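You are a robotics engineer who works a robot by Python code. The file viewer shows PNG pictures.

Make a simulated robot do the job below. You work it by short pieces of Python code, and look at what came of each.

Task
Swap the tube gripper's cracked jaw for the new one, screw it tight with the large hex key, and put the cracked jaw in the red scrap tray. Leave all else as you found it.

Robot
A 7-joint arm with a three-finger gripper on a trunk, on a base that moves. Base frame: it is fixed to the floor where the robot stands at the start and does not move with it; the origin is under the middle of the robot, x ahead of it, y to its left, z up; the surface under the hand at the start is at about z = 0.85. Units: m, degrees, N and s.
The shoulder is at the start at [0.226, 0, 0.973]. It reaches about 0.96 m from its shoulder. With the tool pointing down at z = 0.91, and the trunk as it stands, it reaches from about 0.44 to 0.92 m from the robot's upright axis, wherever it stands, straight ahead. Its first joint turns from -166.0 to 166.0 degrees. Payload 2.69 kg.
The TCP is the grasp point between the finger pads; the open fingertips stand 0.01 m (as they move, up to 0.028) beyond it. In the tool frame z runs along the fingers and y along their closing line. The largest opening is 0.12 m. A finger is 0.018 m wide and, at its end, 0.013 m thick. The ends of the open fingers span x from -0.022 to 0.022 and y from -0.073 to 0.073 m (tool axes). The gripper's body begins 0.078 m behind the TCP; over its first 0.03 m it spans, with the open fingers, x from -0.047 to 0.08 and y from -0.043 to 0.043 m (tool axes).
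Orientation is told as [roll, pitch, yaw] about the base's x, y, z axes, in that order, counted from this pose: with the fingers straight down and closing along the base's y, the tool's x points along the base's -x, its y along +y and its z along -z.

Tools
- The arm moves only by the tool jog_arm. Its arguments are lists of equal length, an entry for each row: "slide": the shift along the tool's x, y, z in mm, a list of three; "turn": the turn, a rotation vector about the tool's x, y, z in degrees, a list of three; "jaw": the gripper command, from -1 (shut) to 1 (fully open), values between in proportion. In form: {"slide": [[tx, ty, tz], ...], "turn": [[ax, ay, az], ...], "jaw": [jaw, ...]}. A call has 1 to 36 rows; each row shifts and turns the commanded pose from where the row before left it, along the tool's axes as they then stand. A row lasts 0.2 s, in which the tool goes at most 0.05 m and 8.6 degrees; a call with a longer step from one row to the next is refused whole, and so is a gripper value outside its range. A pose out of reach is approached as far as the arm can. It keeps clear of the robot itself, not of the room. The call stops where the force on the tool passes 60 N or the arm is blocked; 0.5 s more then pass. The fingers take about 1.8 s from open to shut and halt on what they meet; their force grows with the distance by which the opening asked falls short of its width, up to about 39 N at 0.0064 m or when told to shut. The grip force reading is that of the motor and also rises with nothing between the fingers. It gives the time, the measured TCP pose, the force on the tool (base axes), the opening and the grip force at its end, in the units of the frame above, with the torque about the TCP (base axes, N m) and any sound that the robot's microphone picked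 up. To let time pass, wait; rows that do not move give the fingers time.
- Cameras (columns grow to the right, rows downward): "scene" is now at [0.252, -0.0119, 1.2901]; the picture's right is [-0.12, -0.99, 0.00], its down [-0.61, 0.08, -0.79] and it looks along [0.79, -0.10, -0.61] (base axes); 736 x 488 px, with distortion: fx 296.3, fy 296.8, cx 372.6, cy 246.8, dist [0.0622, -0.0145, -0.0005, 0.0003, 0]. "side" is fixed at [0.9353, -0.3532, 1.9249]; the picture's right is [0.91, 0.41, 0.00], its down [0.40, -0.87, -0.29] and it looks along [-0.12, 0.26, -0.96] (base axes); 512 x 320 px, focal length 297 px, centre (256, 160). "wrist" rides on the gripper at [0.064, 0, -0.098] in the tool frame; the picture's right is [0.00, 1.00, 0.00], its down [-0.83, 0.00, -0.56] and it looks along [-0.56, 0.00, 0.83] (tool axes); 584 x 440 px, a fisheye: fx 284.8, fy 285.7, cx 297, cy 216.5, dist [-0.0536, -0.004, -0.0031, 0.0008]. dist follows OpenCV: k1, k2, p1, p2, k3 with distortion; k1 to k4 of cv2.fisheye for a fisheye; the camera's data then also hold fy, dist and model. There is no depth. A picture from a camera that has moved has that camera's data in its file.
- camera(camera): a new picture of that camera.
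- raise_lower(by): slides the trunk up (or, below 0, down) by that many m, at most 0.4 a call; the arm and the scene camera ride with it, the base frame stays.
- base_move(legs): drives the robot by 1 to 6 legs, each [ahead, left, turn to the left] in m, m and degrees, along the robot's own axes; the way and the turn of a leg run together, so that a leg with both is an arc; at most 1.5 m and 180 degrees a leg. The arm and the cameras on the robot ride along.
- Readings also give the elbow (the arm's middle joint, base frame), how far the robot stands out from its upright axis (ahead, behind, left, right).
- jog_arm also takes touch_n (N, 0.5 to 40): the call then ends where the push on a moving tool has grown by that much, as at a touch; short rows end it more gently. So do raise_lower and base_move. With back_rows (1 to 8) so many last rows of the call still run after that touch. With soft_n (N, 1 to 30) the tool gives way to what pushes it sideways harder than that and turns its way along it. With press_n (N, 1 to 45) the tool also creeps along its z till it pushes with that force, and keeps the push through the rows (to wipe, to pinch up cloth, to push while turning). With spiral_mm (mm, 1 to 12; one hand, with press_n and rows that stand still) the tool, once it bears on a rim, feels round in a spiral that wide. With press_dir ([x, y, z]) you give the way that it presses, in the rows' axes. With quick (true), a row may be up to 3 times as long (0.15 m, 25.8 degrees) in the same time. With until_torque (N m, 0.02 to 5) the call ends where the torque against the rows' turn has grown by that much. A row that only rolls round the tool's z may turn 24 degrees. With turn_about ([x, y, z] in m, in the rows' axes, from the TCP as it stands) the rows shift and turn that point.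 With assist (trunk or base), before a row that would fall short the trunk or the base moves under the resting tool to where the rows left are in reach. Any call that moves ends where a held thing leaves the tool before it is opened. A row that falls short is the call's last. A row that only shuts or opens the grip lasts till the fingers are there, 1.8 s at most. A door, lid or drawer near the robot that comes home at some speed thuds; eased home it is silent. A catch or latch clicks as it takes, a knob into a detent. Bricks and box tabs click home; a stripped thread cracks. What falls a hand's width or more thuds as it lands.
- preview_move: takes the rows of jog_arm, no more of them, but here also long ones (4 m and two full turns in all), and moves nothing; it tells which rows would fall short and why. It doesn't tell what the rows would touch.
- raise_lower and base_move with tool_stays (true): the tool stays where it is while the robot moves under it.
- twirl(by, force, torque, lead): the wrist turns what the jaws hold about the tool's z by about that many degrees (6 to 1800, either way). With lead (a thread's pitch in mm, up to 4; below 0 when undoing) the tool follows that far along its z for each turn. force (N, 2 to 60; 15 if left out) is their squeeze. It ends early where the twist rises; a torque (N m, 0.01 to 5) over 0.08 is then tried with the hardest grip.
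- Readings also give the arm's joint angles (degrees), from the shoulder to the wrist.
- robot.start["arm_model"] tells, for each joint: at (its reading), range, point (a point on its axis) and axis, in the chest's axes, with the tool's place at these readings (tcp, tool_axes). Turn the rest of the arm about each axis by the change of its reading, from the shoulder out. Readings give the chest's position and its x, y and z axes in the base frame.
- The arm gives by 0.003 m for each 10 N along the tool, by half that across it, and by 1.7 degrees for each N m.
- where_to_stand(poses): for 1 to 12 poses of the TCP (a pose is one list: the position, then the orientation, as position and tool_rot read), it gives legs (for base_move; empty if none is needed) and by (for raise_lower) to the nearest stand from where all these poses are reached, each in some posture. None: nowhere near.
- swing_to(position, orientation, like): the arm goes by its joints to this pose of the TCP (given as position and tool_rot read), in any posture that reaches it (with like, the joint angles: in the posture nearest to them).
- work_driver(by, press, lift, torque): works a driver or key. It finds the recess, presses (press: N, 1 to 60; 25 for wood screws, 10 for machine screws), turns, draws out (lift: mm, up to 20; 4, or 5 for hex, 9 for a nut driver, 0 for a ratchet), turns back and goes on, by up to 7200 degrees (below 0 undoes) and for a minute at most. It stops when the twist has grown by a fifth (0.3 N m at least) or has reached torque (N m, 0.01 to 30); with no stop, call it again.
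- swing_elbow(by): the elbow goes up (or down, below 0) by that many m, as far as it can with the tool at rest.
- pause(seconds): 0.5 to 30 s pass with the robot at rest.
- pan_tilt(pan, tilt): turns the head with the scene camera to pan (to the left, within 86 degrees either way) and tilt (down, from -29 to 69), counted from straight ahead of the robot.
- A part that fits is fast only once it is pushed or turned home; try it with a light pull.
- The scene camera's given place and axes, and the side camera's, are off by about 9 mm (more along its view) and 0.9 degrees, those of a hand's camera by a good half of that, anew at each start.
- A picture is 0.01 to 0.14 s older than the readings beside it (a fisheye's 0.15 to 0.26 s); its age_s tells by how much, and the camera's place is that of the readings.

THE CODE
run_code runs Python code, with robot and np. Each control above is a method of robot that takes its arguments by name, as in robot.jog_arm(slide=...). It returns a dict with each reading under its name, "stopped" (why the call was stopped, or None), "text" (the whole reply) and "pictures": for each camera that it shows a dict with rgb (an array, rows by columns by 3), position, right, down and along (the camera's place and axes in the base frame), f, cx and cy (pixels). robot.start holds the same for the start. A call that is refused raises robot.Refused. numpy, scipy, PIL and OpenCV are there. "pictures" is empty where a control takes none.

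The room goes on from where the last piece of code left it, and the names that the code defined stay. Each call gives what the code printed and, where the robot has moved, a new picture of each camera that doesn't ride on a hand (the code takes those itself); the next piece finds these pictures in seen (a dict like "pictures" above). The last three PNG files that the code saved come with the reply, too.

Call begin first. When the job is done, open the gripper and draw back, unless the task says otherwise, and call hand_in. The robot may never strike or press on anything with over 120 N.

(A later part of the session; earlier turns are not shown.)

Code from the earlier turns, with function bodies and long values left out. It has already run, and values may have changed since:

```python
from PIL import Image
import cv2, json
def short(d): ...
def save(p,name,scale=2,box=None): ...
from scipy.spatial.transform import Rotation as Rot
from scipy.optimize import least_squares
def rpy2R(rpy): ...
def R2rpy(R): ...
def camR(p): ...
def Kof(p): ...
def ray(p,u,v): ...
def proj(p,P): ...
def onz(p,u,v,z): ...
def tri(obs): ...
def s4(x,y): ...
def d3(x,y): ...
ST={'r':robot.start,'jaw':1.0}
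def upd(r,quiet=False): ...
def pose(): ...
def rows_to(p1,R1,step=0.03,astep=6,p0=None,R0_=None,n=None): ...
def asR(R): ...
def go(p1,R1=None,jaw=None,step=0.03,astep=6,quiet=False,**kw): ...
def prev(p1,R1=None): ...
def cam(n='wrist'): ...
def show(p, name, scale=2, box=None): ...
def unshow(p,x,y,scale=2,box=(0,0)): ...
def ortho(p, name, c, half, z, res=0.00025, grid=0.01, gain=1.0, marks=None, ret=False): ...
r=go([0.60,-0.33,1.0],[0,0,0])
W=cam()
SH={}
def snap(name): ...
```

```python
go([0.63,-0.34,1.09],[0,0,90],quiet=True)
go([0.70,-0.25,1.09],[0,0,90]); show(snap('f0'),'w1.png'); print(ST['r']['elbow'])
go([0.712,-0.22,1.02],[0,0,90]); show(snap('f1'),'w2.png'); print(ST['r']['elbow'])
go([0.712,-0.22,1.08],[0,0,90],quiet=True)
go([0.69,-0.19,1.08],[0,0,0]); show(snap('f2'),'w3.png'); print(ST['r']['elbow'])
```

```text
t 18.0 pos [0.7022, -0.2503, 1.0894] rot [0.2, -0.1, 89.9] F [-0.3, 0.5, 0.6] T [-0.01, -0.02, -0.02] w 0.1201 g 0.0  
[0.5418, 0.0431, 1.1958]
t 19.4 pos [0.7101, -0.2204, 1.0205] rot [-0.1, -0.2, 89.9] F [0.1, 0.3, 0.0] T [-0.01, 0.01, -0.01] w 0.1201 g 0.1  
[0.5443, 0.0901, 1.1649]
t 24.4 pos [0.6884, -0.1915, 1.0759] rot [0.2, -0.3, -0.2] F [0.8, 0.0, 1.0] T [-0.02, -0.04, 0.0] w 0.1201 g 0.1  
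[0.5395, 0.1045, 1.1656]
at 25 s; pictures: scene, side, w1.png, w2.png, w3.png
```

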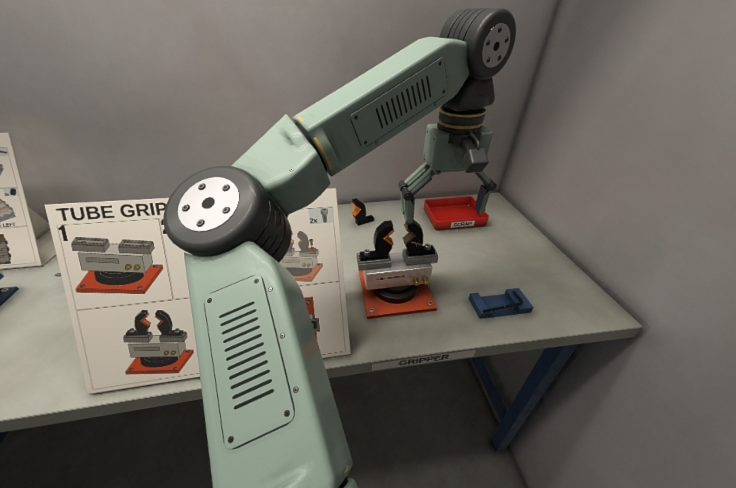

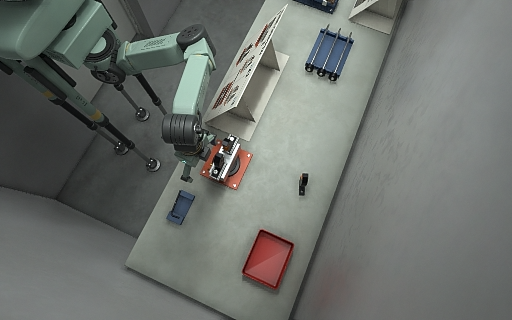

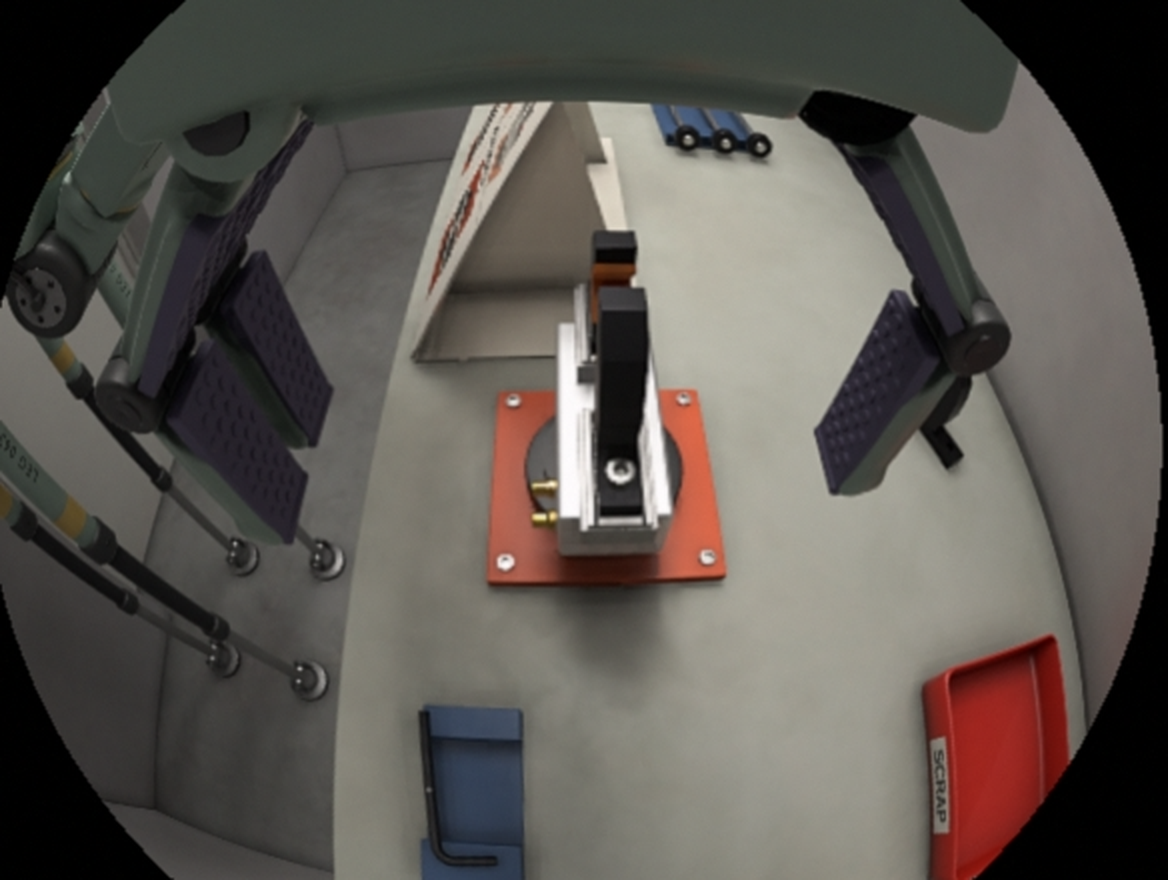

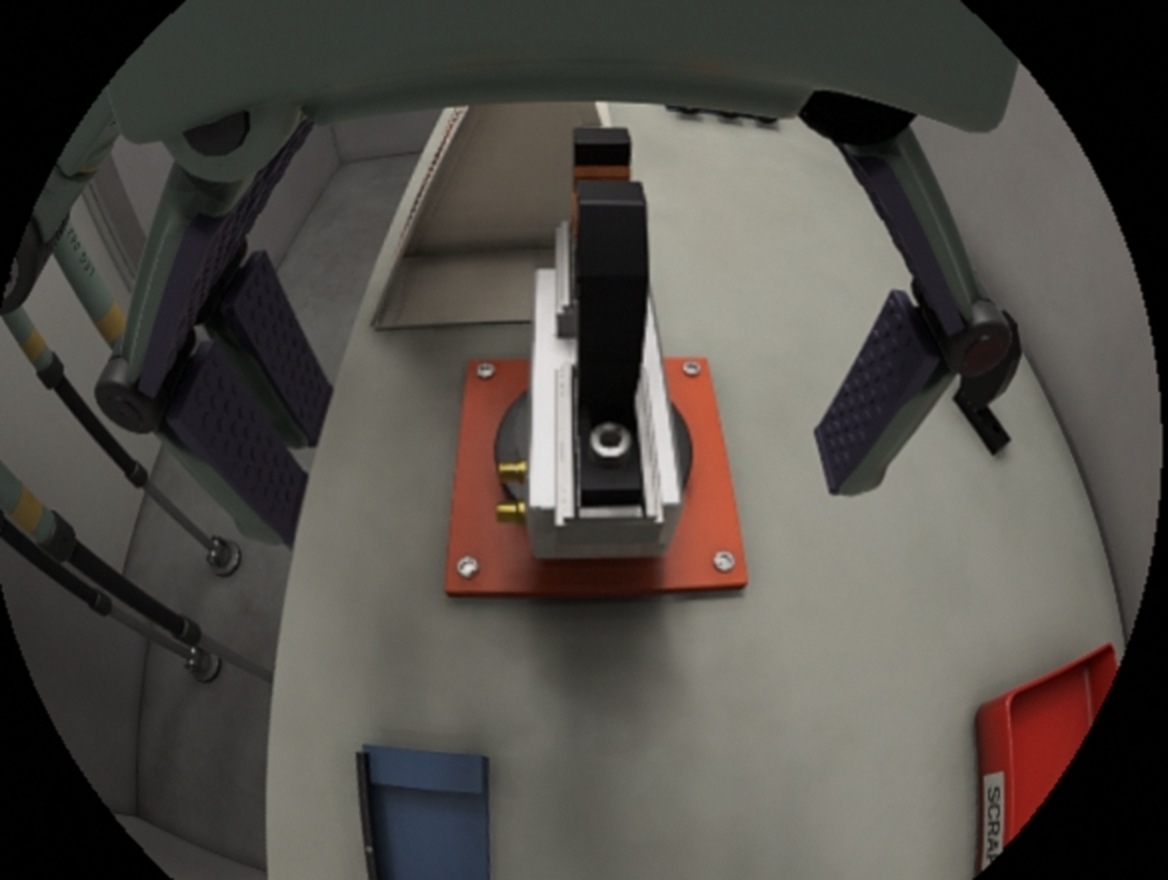

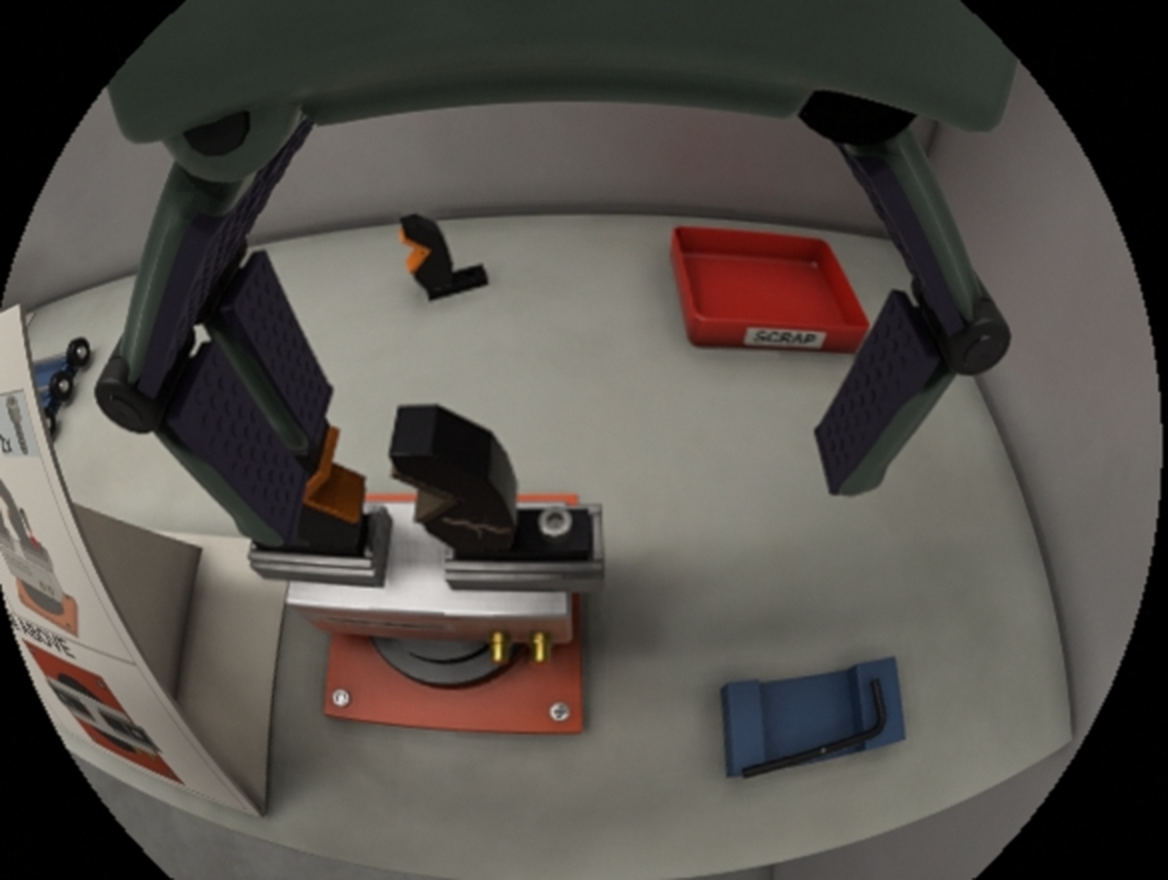

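```python
OBS={
'k0':dict(FL=(146,498),BR=(349,333),dot=(571,572),rFL=(466,484),rFR=(693,481),rNR=(704,585)),
'k1':dict(FL=(54,447),BR=(295,247),dot=(563,523),rFL=(416,403),rFR=(739,399),rNR=(767,543)),
'k2':dict(FL=(620,143),FR=(641,252),BR=(869,269),dot=(559,516),rFL=(696,395),rFR=(738,712),rNR=(540,724)),
'f0':dict(FL=(513,400),BL=(683,399),FR=(505,562),BR=(708,557),scr=(620,468),dot=(429,790),rFL=(521,710)),
'f1':dict(FL=(485,371),BL=(691,369),FR=(467,567),BR=(724,561),scr=(610,438),dot=(369,849)),
'f2':dict(FL=(341,698),FR=(560,712),scr=(555,519),dot=(823,750),rFL=(723,683),rFR=(895,658),rNR=(905,738)),
}
for n,p in SH.items():
    print(n,p['tR'].T@(p['position']-p['tp']), (camR(p)@p['tR']).round(4).tolist())
CAL=np.zeros(6)
def cal(p,c=None):
    c=CAL if c is None else c
    q=dict(p); Rc=camR(p)
    q['position']=p['position']+Rc.T@c[:3]
    Rn=Rot.from_rotvec(c[3:]).as_matrix()@Rc
    q['right'],q['down'],q['along']=Rn
    return q
def bundle(OBS):
    names=sorted({k for o in OBS.values() for k in o})
    X0=[tri([unshow(SH[s],*o[n]) for s,o in OBS.items() if n in o])[0] for n in names]
    def f(x):
        res=[]
        for s,o in OBS.items():
            q=cal(SH[s],x[:6])
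            for n,uv in o.items():
                i=names.index(n); res+=list(proj(q,x[6+3*i:9+3*i])-np.array(unshow(q,*uv)[1:]))
        return np.r_[res,x[:3]/0.004*0.5,x[3:6]/0.008*0.5]
    s=least_squares(f,np.r_[np.zeros(6),np.ravel(X0)],loss='soft_l1',x_scale=0.001)
    cov=np.linalg.inv(s.jac.T@s.jac)*0.25
    print('cal',s.x[:3]*1000,np.degrees(s.x[3:6]),'sd',np.sqrt(np.diag(cov))[:6]*[1000,1000,1000,57,57,57],'rms',np.sqrt(np.mean(s.fun[:-6]**2)))
    P={n:s.x[6+3*i:9+3*i] for i,n in enumerate(names)}
    for n in P: print(n,P[n])
    return s.x[:6],P,s.fun
CAL,PT,res=bundle(OBS); print(res.round(1))
ortho(cal(SH['k1']),'o1.png',(0.635,-0.33),(0.04,0.065),PT['dot'][2]-0.003,res=0.000125,gain=1.8)
ortho(cal(SH['k2']),'o2.png',(0.635,-0.33),(0.04,0.065),PT['dot'][2]-0.003,res=0.000125,gain=1.8)
ortho(cal(SH['f1']),'o3.png',PT['scr'],0.03,PT['scr'][2],res=0.0000625,gain=1.5)
```

```text
k0 [ 0.0644 -0.0007 -0.0981] [[0.0045, 1.0, -0.0031], [-0.8311, 0.0019, -0.5562], [-0.5562, 0.005, 0.8311]]
k1 [ 0.0641 -0.0008 -0.0988] [[0.0053, 1.0, -0.0023], [-0.8312, 0.0031, -0.556], [-0.5559, 0.0048, 0.8312]]
k2 [ 0.0635 -0.0003 -0.0996] [[0.0066, 1.0, 0.0004], [-0.832, 0.0059, -0.5546], [-0.5545, 0.0033, 0.8321]]
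f0 [ 0.0655 -0.0006 -0.1007] [[0.0031, 1.0, 0.0004], [-0.8311, 0.0028, -0.556], [-0.5561, 0.0014, 0.8311]]
f1 [ 0.0644 -0.0015 -0.0987] [[0.005, 1.0, -0.0019], [-0.8309, 0.0031, -0.5564], [-0.5564, 0.0044, 0.8309]]
f2 [ 0.0635  0.0015 -0.1009] [[0.007, 1.0, -0.0002], [-0.8318, 0.0056, -0.555], [-0.555, 0.0041, 0.8319]]
cal [-1.3711 -2.6292 -2.7049] [ 0.5647  0.0953 -0.3415] sd [0.4517 2.4284 3.6162 0.1383 0.1134 0.0778] rms 2.1595001429783847
BL [ 0.7917 -0.0374  0.8442]
BR [ 0.7876 -0.1833  0.8666]
FL [ 0.6598 -0.0579  0.8659]
FR [ 0.6617 -0.1844  0.8662]
dot [ 0.6251 -0.3288  0.8764]
rFL [ 0.6744 -0.2763  0.8694]
rFR [ 0.6753 -0.3894  0.8701]
rNR [ 0.6202 -0.3902  0.8692]
scr [ 0.725  -0.1841  0.9736]
[ 6.3  6.   3.   7.   1.7  6.3  3.5  7.8 -0.6  7.6 -2.   5.8 -0.7 -0.3 -0.8 -0.6 -0.3 -0.5 -0.4 -1.2  1.  -0.5  0.6 -0.7  0.5 -0.4  0.3  0.1  0.2
 -0.1 -0.2 -0.3  0.1 -0.2  0.4 -0.1 -0.2  0.1  0.2 -1.2  0.1  0.  -0.  -0.5  0.7 -0.5  0.1 -0.9 -0.  -0.  -0.2  0.6 -0.1  0.4 -0.1 -0.  -0.5  0.5
 -0.3  0.2 -0.4  1.   0.1  0.1  0.  -0.  -0.2 -0.2 -0.2 -0.6 -0.4 -0.9 -2.   0.1 -0.4  0.3 -0.2 -1.1 -0.2 -0.3 -0.3  0.6  0.1 -0.4]
at 25 s; pictures: o1.png, o2.png, o3.png
```

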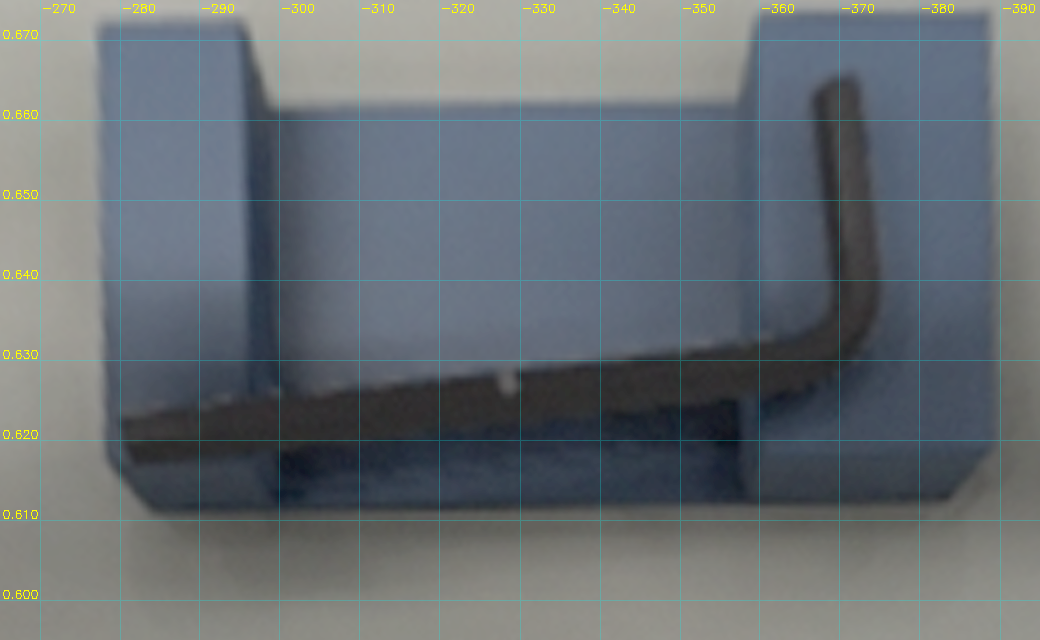

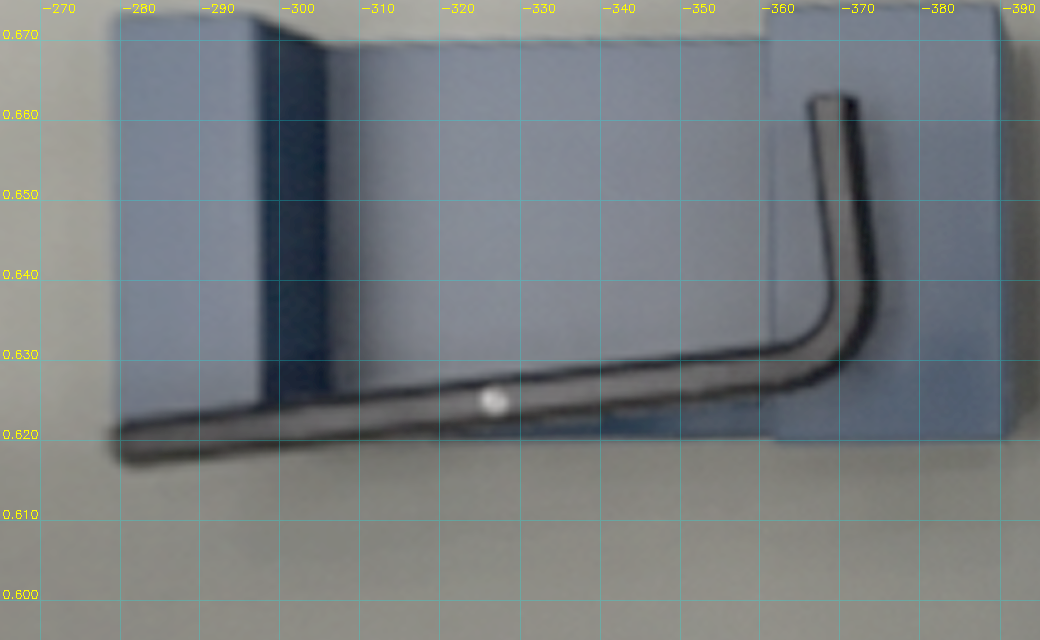

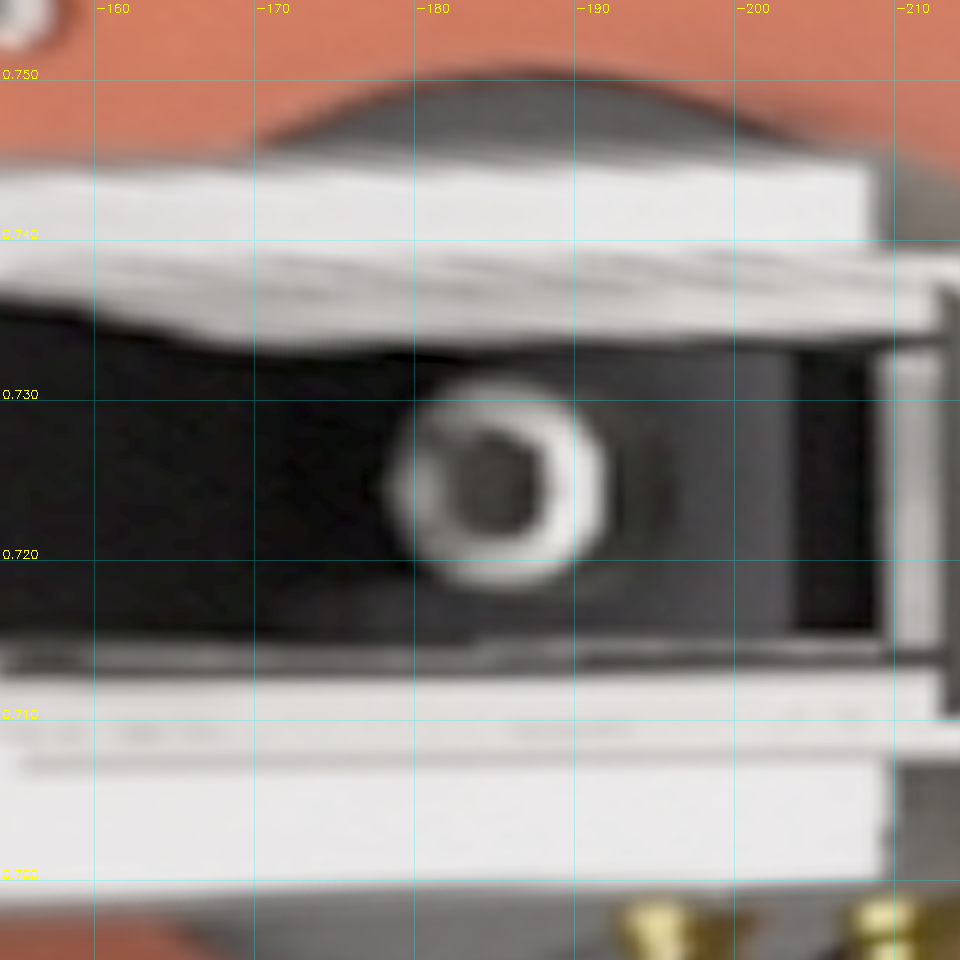

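```python
CMD={'p':pose()[0],'R':pose()[1]}
def resync():
    CMD['p'],CMD['R']=pose()
def err():
    p,R=pose(); return (p-CMD['p'])*1000,np.degrees(Rot.from_matrix(R@CMD['R'].T).as_rotvec())
def run_rows(sl,tu,jaw=None,quiet=False,**kw):
    if jaw is None: jaw=[ST['jaw']]*len(sl)
    r=robot.jog_arm(slide=sl,turn=tu,jaw=jaw,**kw); upd(r,quiet); ST['jaw']=jaw[-1]
    a=np.array(kw.get('turn_about',[0,0,0]),float)
    for s,t in zip(sl,tu):
        q=CMD['p']+CMD['R']@(a+np.array(s)/1000); CMD['R']=CMD['R']@Rot.from_rotvec(np.radians(t)).as_matrix(); CMD['p']=q-CMD['R']@a
    short_=[l for l in r['text'].split('\n') if 'out of reach' in l]
    if short_: print('!!',short_)
    if r['stopped'] and quiet: print('STOP',r['stopped'])
    if r['stopped'] or short_ or 'press_n' in kw or 'soft_n' in kw: resync()
    r['bad']=bool(r['stopped'] or short_)
    return r
def go(p1=None,R1=None,jaw=None,step=0.03,astep=6,quiet=False,hold=0,**kw):
    R1=CMD['R'] if R1 is None else asR(R1)
    p1=CMD['p'] if p1 is None else np.array(p1,float)
    if jaw is not None: ST['jaw']=jaw
    sl,tu=rows_to(p1,R1,step,astep,CMD['p'],CMD['R'])
    sl+= [[0,0,0]]*hold; tu+=[[0,0,0]]*hold
    while sl:
        a,b=sl[:36],tu[:36]; sl,tu=sl[36:],tu[36:]
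        r=run_rows(a,b,quiet=quiet or bool(sl),**kw)
        if r['bad']: break
    if not quiet: e=err(); print('    err',e[0].round(1),e[1].round(2),'elbow',r.get('elbow'),'q',r.get('joint angles'))
    return r
def rel(d,**kw): return go(CMD['p']+np.array(d,float),**kw)
def chk(r):
    if r['bad']: raise RuntimeError('move ended early')
    return r
def jawcmd(w): return float(np.clip(w/0.06-1,-1,1))
def grip(j,n=2,quiet=False):
    return run_rows([[0,0,0]]*n,[[0,0,0]]*n,jaw=[j]*n,quiet=quiet)
prev([0.665,-0.17,1.0],[0,-45,0])
chk(go([0.64,-0.18,1.07],[0,-20,0]))
chk(go([0.66,-0.17,1.0],[0,-45,0])); show(snap('f3'),'w1.png'); print(err())
```

```text
every row is in reach
t 26.3 pos [0.6411, -0.1786, 1.0723] rot [-0.1, -19.9, 0.1] F [-0.5, -0.7, 0.8] T [0.0, -0.03, 0.0] w 0.1201 g 0.0  
    err [1.1 1.4 2.3] [-0.09  0.1   0.07] elbow [0.5067, 0.1617, 1.1817] q [-35.2, 113.7, 62.1, 111.0, 77.3, 102.7, 98.6]
t 27.7 pos [0.6607, -0.1704, 1.0022] rot [-0.3, -44.8, 0.2] F [-0.2, 0.8, -0.4] T [-0.01, -0.01, 0.01] w 0.1201 g 0.0  
    err [ 0.7 -0.4  2.2] [-0.21  0.2  -0.01] elbow [0.5036, 0.1919, 1.1522] q [-40.2, 109.1, 70.3, 133.3, 107.5, 94.8, 85.5]
(array([ 0.6, -0.2,  2.2]), array([-0.213 ,  0.1994,  0.0882]))
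at 28 s; pictures: scene, side, w1.png
```

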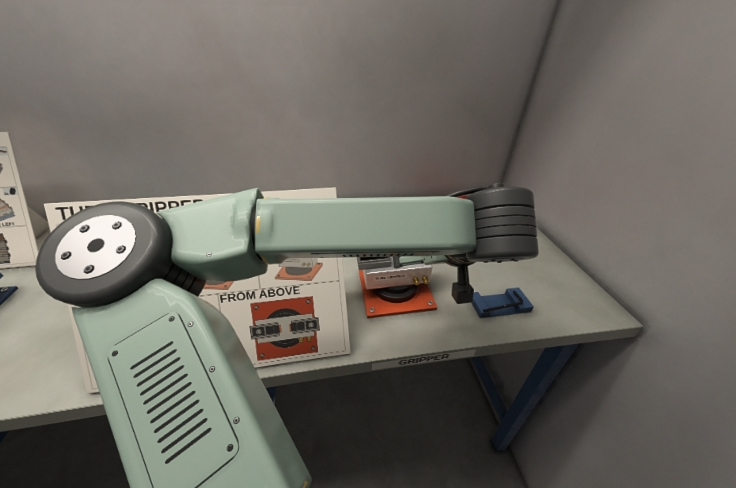

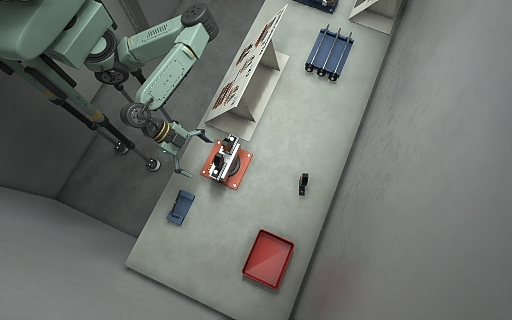

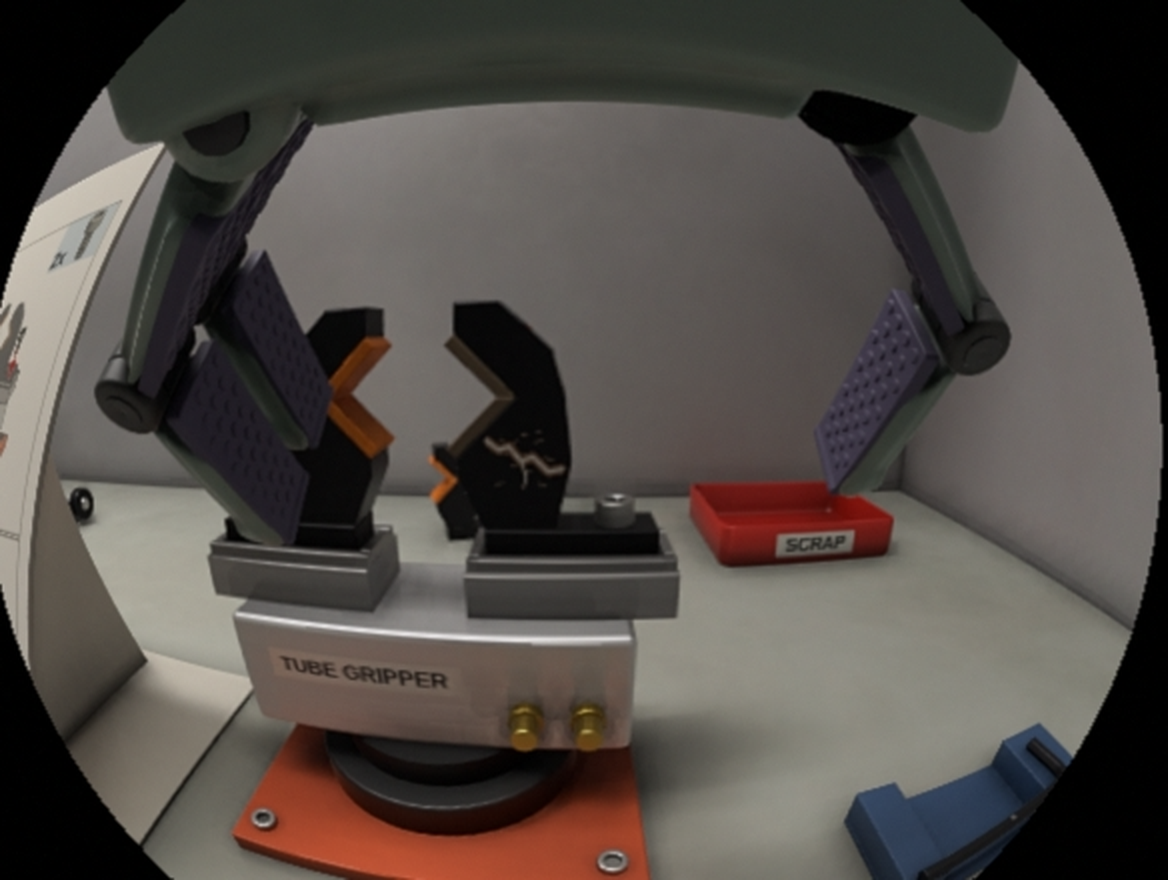

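```python
def rect(p,c,eu,ev,hu,hv,res=0.000125,grid=0.01,gain=1.0,name=None,marks=None,lines=None):
    # plane through c; eu -> right, ev -> up ; labels are the dot products with eu, ev
    c=np.array(c,float);eu=np.array(eu,float);ev=np.array(ev,float)
    nu,nv=int(round(2*hu/res)),int(round(2*hv/res))
    us=-hu+(np.arange(nu)+.5)*res; vs=hv-(np.arange(nv)+.5)*res
    V,U=np.meshgrid(vs,us,indexing='ij')
    P=c+U.reshape(-1,1)*eu+V.reshape(-1,1)*ev
    uv=proj(p,P).reshape(nv,nu,2).astype(np.float32)
    im=cv2.remap(p['rgb'],uv[...,0],uv[...,1],cv2.INTER_CUBIC)
    im=(255*(im/255.)**(1/gain)).astype(np.uint8).copy()
    cu,cv_=c@eu,c@ev
    if grid:
        ov=im.copy()
        for v in np.arange(np.ceil((cv_-hv)/grid),np.floor((cv_+hv)/grid)+1)*grid:
            i=int(round((cv_+hv-v)/res-.5)); cv2.line(ov,(0,i),(nu,i),(0,255,255),1)
            for t in (im,ov): cv2.putText(t,'%d'%round(v*1000),(2,i-2),0,0.4,(255,255,0),1)
        for u in np.arange(np.ceil((cu-hu)/grid),np.floor((cu+hu)/grid)+1)*grid:
            j=int(round((u-cu+hu)/res-.5)); cv2.line(ov,(j,0),(j,nv),(0,255,255),1)
            for t in (im,ov): cv2.putText(t,'%d'%round(u*1000),(j+1,12),0,0.4,(255,255,0),1)
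        im=cv2.addWeighted(im,0.75,ov,0.25,0)
    for m in marks if marks is not None else []:
        m=np.array(m); cv2.drawMarker(im,(int(round((m@eu-cu+hu)/res-.5)),int(round((cv_+hv-m@ev)/res-.5))),(255,0,255),cv2.MARKER_CROSS,12,1)
    if name: Image.fromarray(im).save(name)
    return im
OBS.pop('k0')
OBS['f3']=dict(FL=(263,819),FR=(612,861),scr=(615,499))
def bundle(OBS,sp=0.0005,sr=0.001):
    names=sorted({k for o in OBS.values() for k in o}); shots=list(OBS)
    X0=[tri([unshow(SH[s],*o[n]) for s,o in OBS.items() if n in o])[0] for n in names]
    m=6+3*len(names)
    def f(x):
        res=[]
        for j,(s,o) in enumerate(OBS.items()):
            q=cal(SH[s],x[:6]+x[m+6*j:m+6*j+6])
            for n,uv in o.items():
                i=names.index(n); res+=list((proj(q,x[6+3*i:9+3*i])-np.array(unshow(q,*uv)[1:]))/0.4)
        return np.r_[res,x[:3]/0.004,x[3:6]/0.008,(x[m:].reshape(-1,6)/([sp]*3+[sr]*3)).ravel()]
    s=least_squares(f,np.r_[np.zeros(6),np.ravel(X0),np.zeros(6*len(shots))],x_scale=0.001)
    cov=np.linalg.inv(s.jac.T@s.jac); sd=np.sqrt(np.diag(cov))
    print('cal',s.x[:3]*1000,np.degrees(s.x[3:6]),'sd',sd[:6]*[1000,1000,1000,57,57,57],'chi2',np.sum(s.fun**2),'dof',len(s.fun)-len(s.x))
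    P={n:s.x[6+3*i:9+3*i] for i,n in enumerate(names)}
    for i,n in enumerate(names): print(n,P[n],(sd[6+3*i:9+3*i]*1000).round(1))
    return s.x[:6],P,{sh:s.x[m+6*j:m+6*j+6] for j,sh in enumerate(shots)}
CAL,PT,DS=bundle(OBS)
for k in DS: print(k,(DS[k]*[1000,1000,1000,57,57,57]).round(2))
rect(cal(SH['f3'],CAL+DS['f3']),[0.716,-0.17,0.99],[0,-1,0],[0,0,1],0.055,0.055,gain=1.6,name='o1.png');
```

```text
cal [-1.4558 -2.9357 -0.163 ] [ 0.3497  0.1234 -0.1676] sd [0.5504 0.9644 0.8565 0.1201 0.1294 0.1433] chi2 50.02195184410472 dof 45
BL [ 0.7868 -0.0529  0.8596] [ 3.2 10.  11.6]
BR [ 0.7881 -0.1823  0.8637] [0.7 0.7 1.2]
FL [ 0.6597 -0.0579  0.8631] [0.7 0.8 1.1]
FR [ 0.6618 -0.1846  0.8636] [0.5 0.5 1.1]
dot [ 0.6257 -0.3288  0.8746] [0.5 0.5 1.3]
rFL [ 0.6748 -0.2761  0.8671] [0.4 0.4 1.2]
rFR [ 0.6756 -0.3893  0.869 ] [0.6 0.6 1.4]
rNR [ 0.6208 -0.3902  0.8682] [0.6 0.6 1.5]
scr [ 0.7249 -0.1846  0.9725] [0.5 0.4 1.1]
k1 [ 0.14 -0.01  0.36 -0.01  0.    0.02]
k2 [-0.21 -0.32 -0.15  0.01 -0.    0.01]
f0 [ 0.22 -0.28  0.64 -0.01 -0.02 -0.  ]
f1 [-0.07  0.46 -0.36  0.01  0.01 -0.  ]
f2 [-0.13  0.01 -0.47 -0.    0.02 -0.05]
f3 [ 0.02  0.09 -0.03  0.   -0.    0.02]
at 28 s; pictures: o1.png
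```

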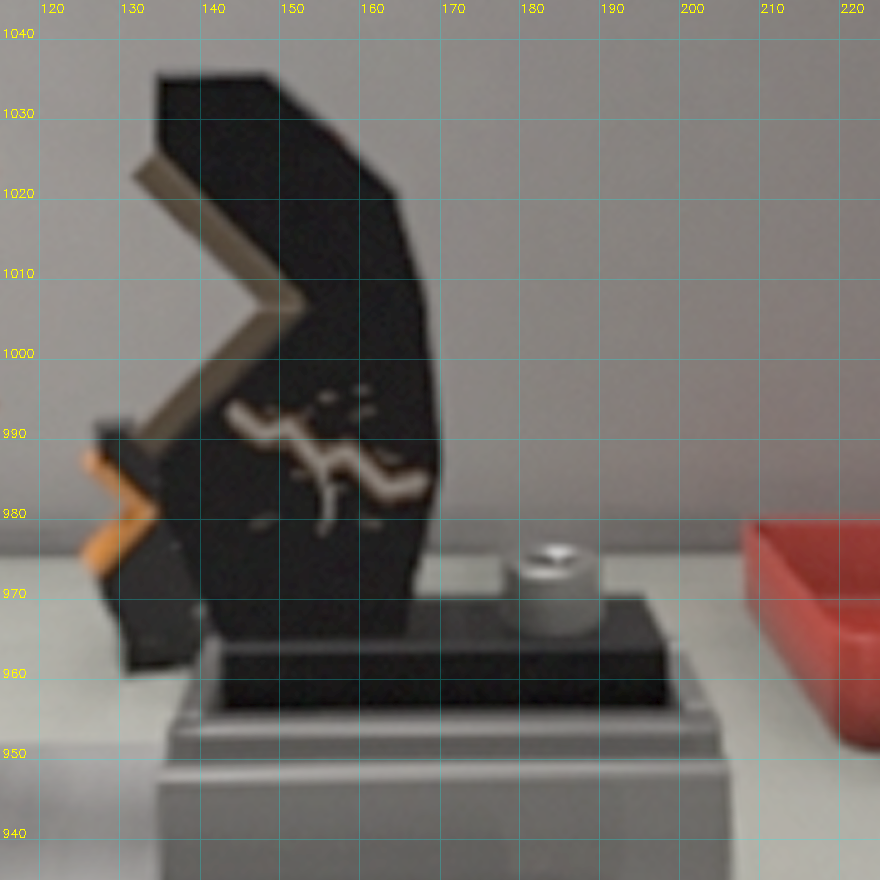

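```python
CMD['p']=CMD['p']+np.array([0.0005,0.0003,0.002])
chk(go([0.64,-0.24,1.07],[0,-15,0],quiet=True))
chk(go([0.70,-0.26,1.08],[0,0,90]))
chk(go([0.725,-0.215,1.06],[0,0,90]))
chk(go([0.725,-0.205,0.98],[0,0,90],step=0.015))
p=snap('f4'); show(p,'w1.png'); print(err())
def stack(n=6):
    ps=[cam() for i in range(n)]
    p=ps[0]; p['rgb']=np.mean([q['rgb'].astype(float) for q in ps],0).round().astype(np.uint8); p['tp'],p['tR']=pose(); return p
p=stack(); SH['f4']=p
SCR=PT['scr'].copy()
rect(cal(p),SCR,[0,-1,0],[1,0,0],0.012,0.012,res=0.00003,grid=0.005,name='o1.png');
```

```text
t 33.5 pos [0.6997, -0.2598, 1.0804] rot [0.1, -0.1, 89.8] F [0.1, -0.7, -0.4] T [-0.01, 0.02, 0.02] w 0.1201 g 0.1  
    err [-0.3  0.2  0.4] [ 0.1  0.1 -0.2] elbow [0.5365, 0.0406, 1.198] q [-14.0, 117.9, 78.7, 74.7, 64.8, 107.0, 22.7]
t 34.3 pos [0.725, -0.2146, 1.0592] rot [0.3, 0.0, 89.8] F [0.0, -1.0, 0.7] T [-0.01, -0.01, 0.02] w 0.1201 g 0.0  
    err [-0.   0.4 -0.8] [ 0.   0.3 -0.2] elbow [0.5399, 0.0788, 1.1842] q [-19.7, 115.5, 78.7, 76.7, 66.6, 105.9, 27.3]
t 35.9 pos [0.7243, -0.2035, 0.9783] rot [0.2, -0.1, 89.9] F [0.3, -0.2, 0.2] T [0.0, 0.02, 0.02] w 0.1201 g 0.0  
    err [-0.7  1.5 -1.7] [ 0.1  0.2 -0.1] elbow [0.5527, 0.1063, 1.1478] q [-23.8, 109.7, 82.1, 86.4, 70.4, 98.9, 24.6]
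(array([-0.9,  1.4, -1.3]), array([ 0.1002,  0.1999, -0.0998]))
at 36 s; pictures: scene, side, w1.png, o1.png
```

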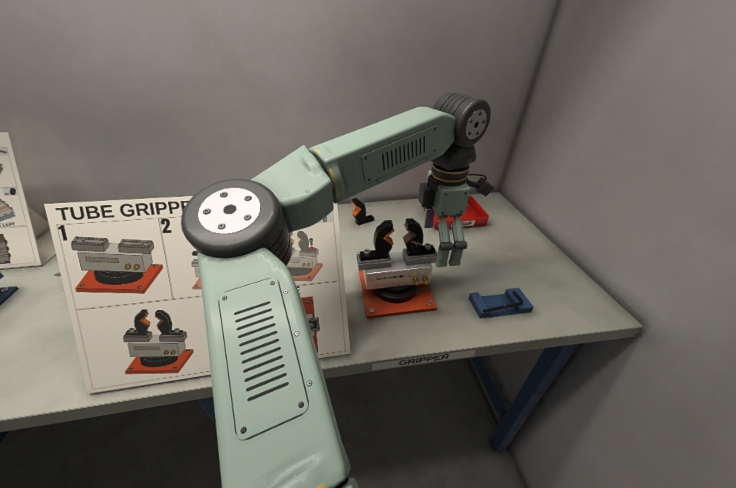

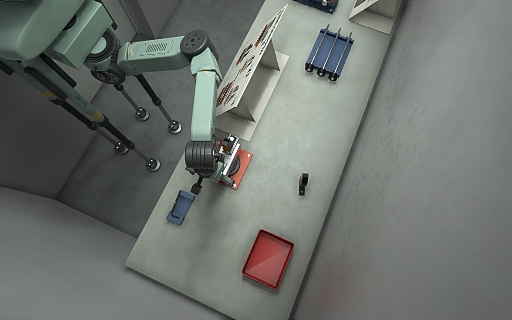

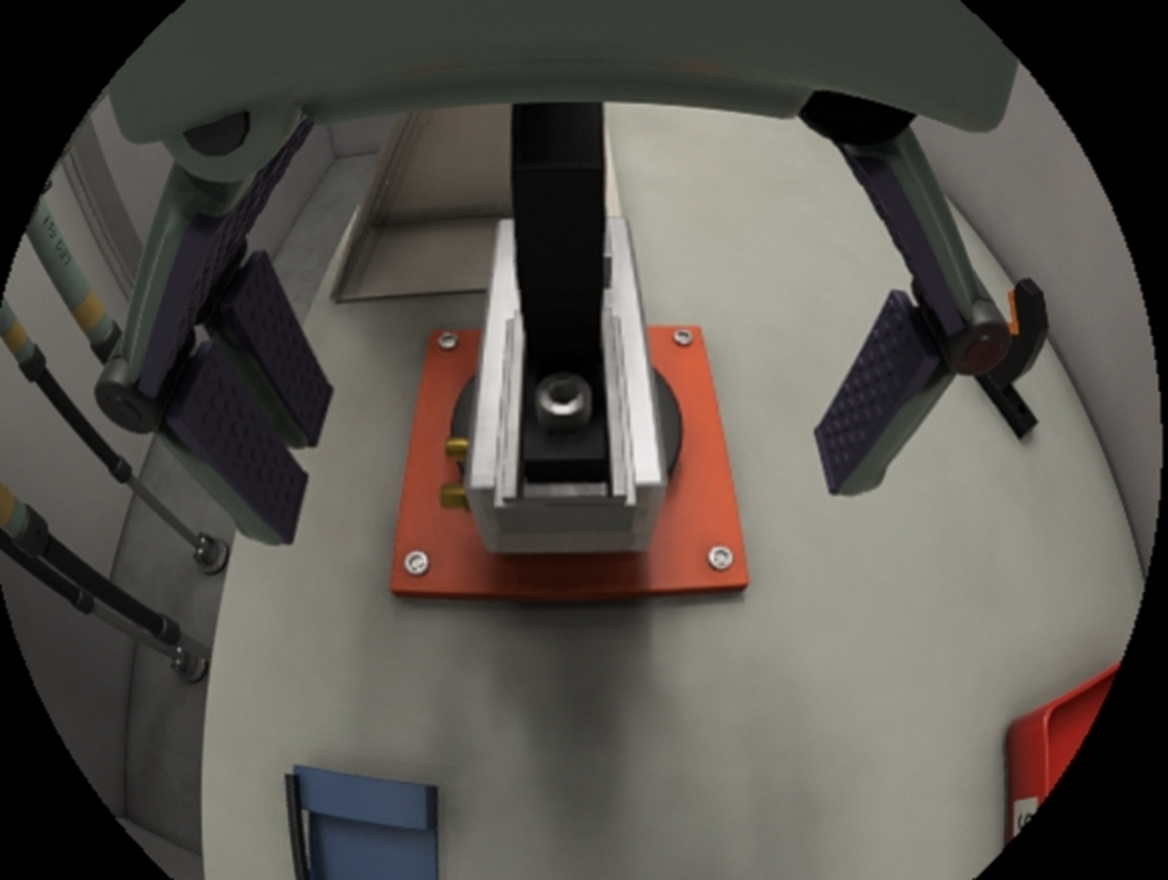

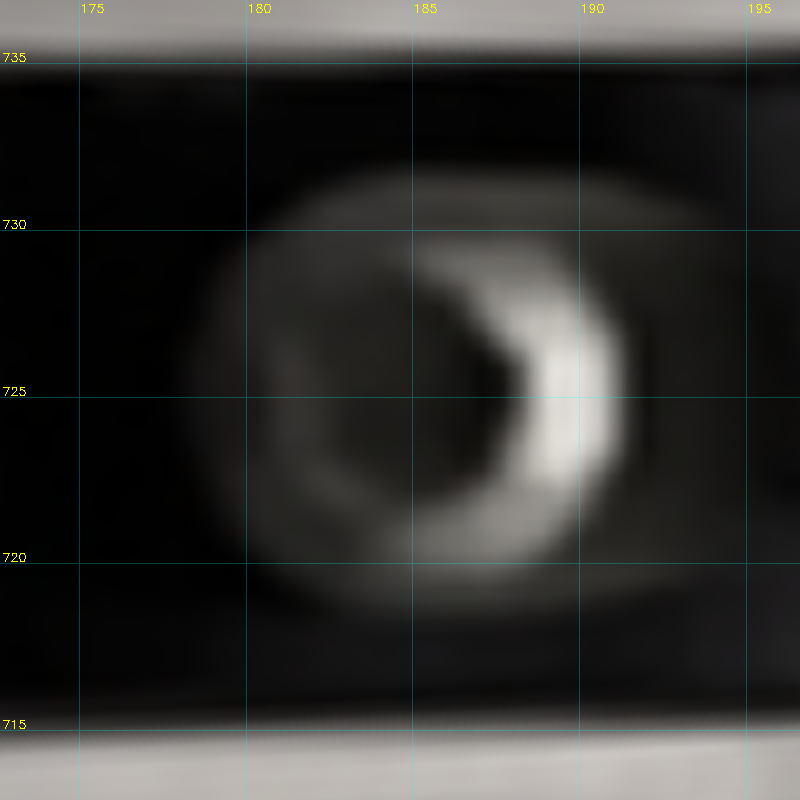

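```python
a=rect(cal(SH['f4']),SCR,[0,-1,0],[1,0,0],0.009,0.009,res=0.00004,grid=0,gain=2.2)
chk(go([0.725,-0.225,1.08],[0,0,90],quiet=True))
# camera straight above: yaw 0, tool pointing back by 25 deg
chk(go([0.725,-0.23,1.08],[0,0,0],quiet=True))
prev([0.70,-0.19,1.06],[0,0,0])
chk(go([0.735,-0.235,1.0],[0,0,0],quiet=False))
p=snap('f5'); p=stack(); SH['f5']=p; show(p,'w1.png')
b=rect(cal(p),SCR,[0,-1,0],[1,0,0],0.009,0.009,res=0.00004,grid=0,gain=1.5)
c=rect(cal(SH['f2']),SCR,[0,-1,0],[1,0,0],0.009,0.009,res=0.00004,grid=0,gain=1.2)
Image.fromarray(np.hstack([a,b,c])).save('o1.png')
```

```text
every row is in reach
t 42.3 pos [0.7359, -0.2345, 0.9999] rot [0.4, 0.2, -0.1] F [1.5, -3.4, 2.5] T [0.23, 0.05, -0.01] w 0.1202 g 0.0  
    err [ 0.9  0.5 -0.1] [ 0.4  0.2 -0.1] elbow [0.5636, 0.064, 1.1357] q [-16.6, 106.8, 77.6, 78.8, 75.4, 105.4, 114.2]
at 43 s; pictures: scene, side, w1.png, o1.png
```

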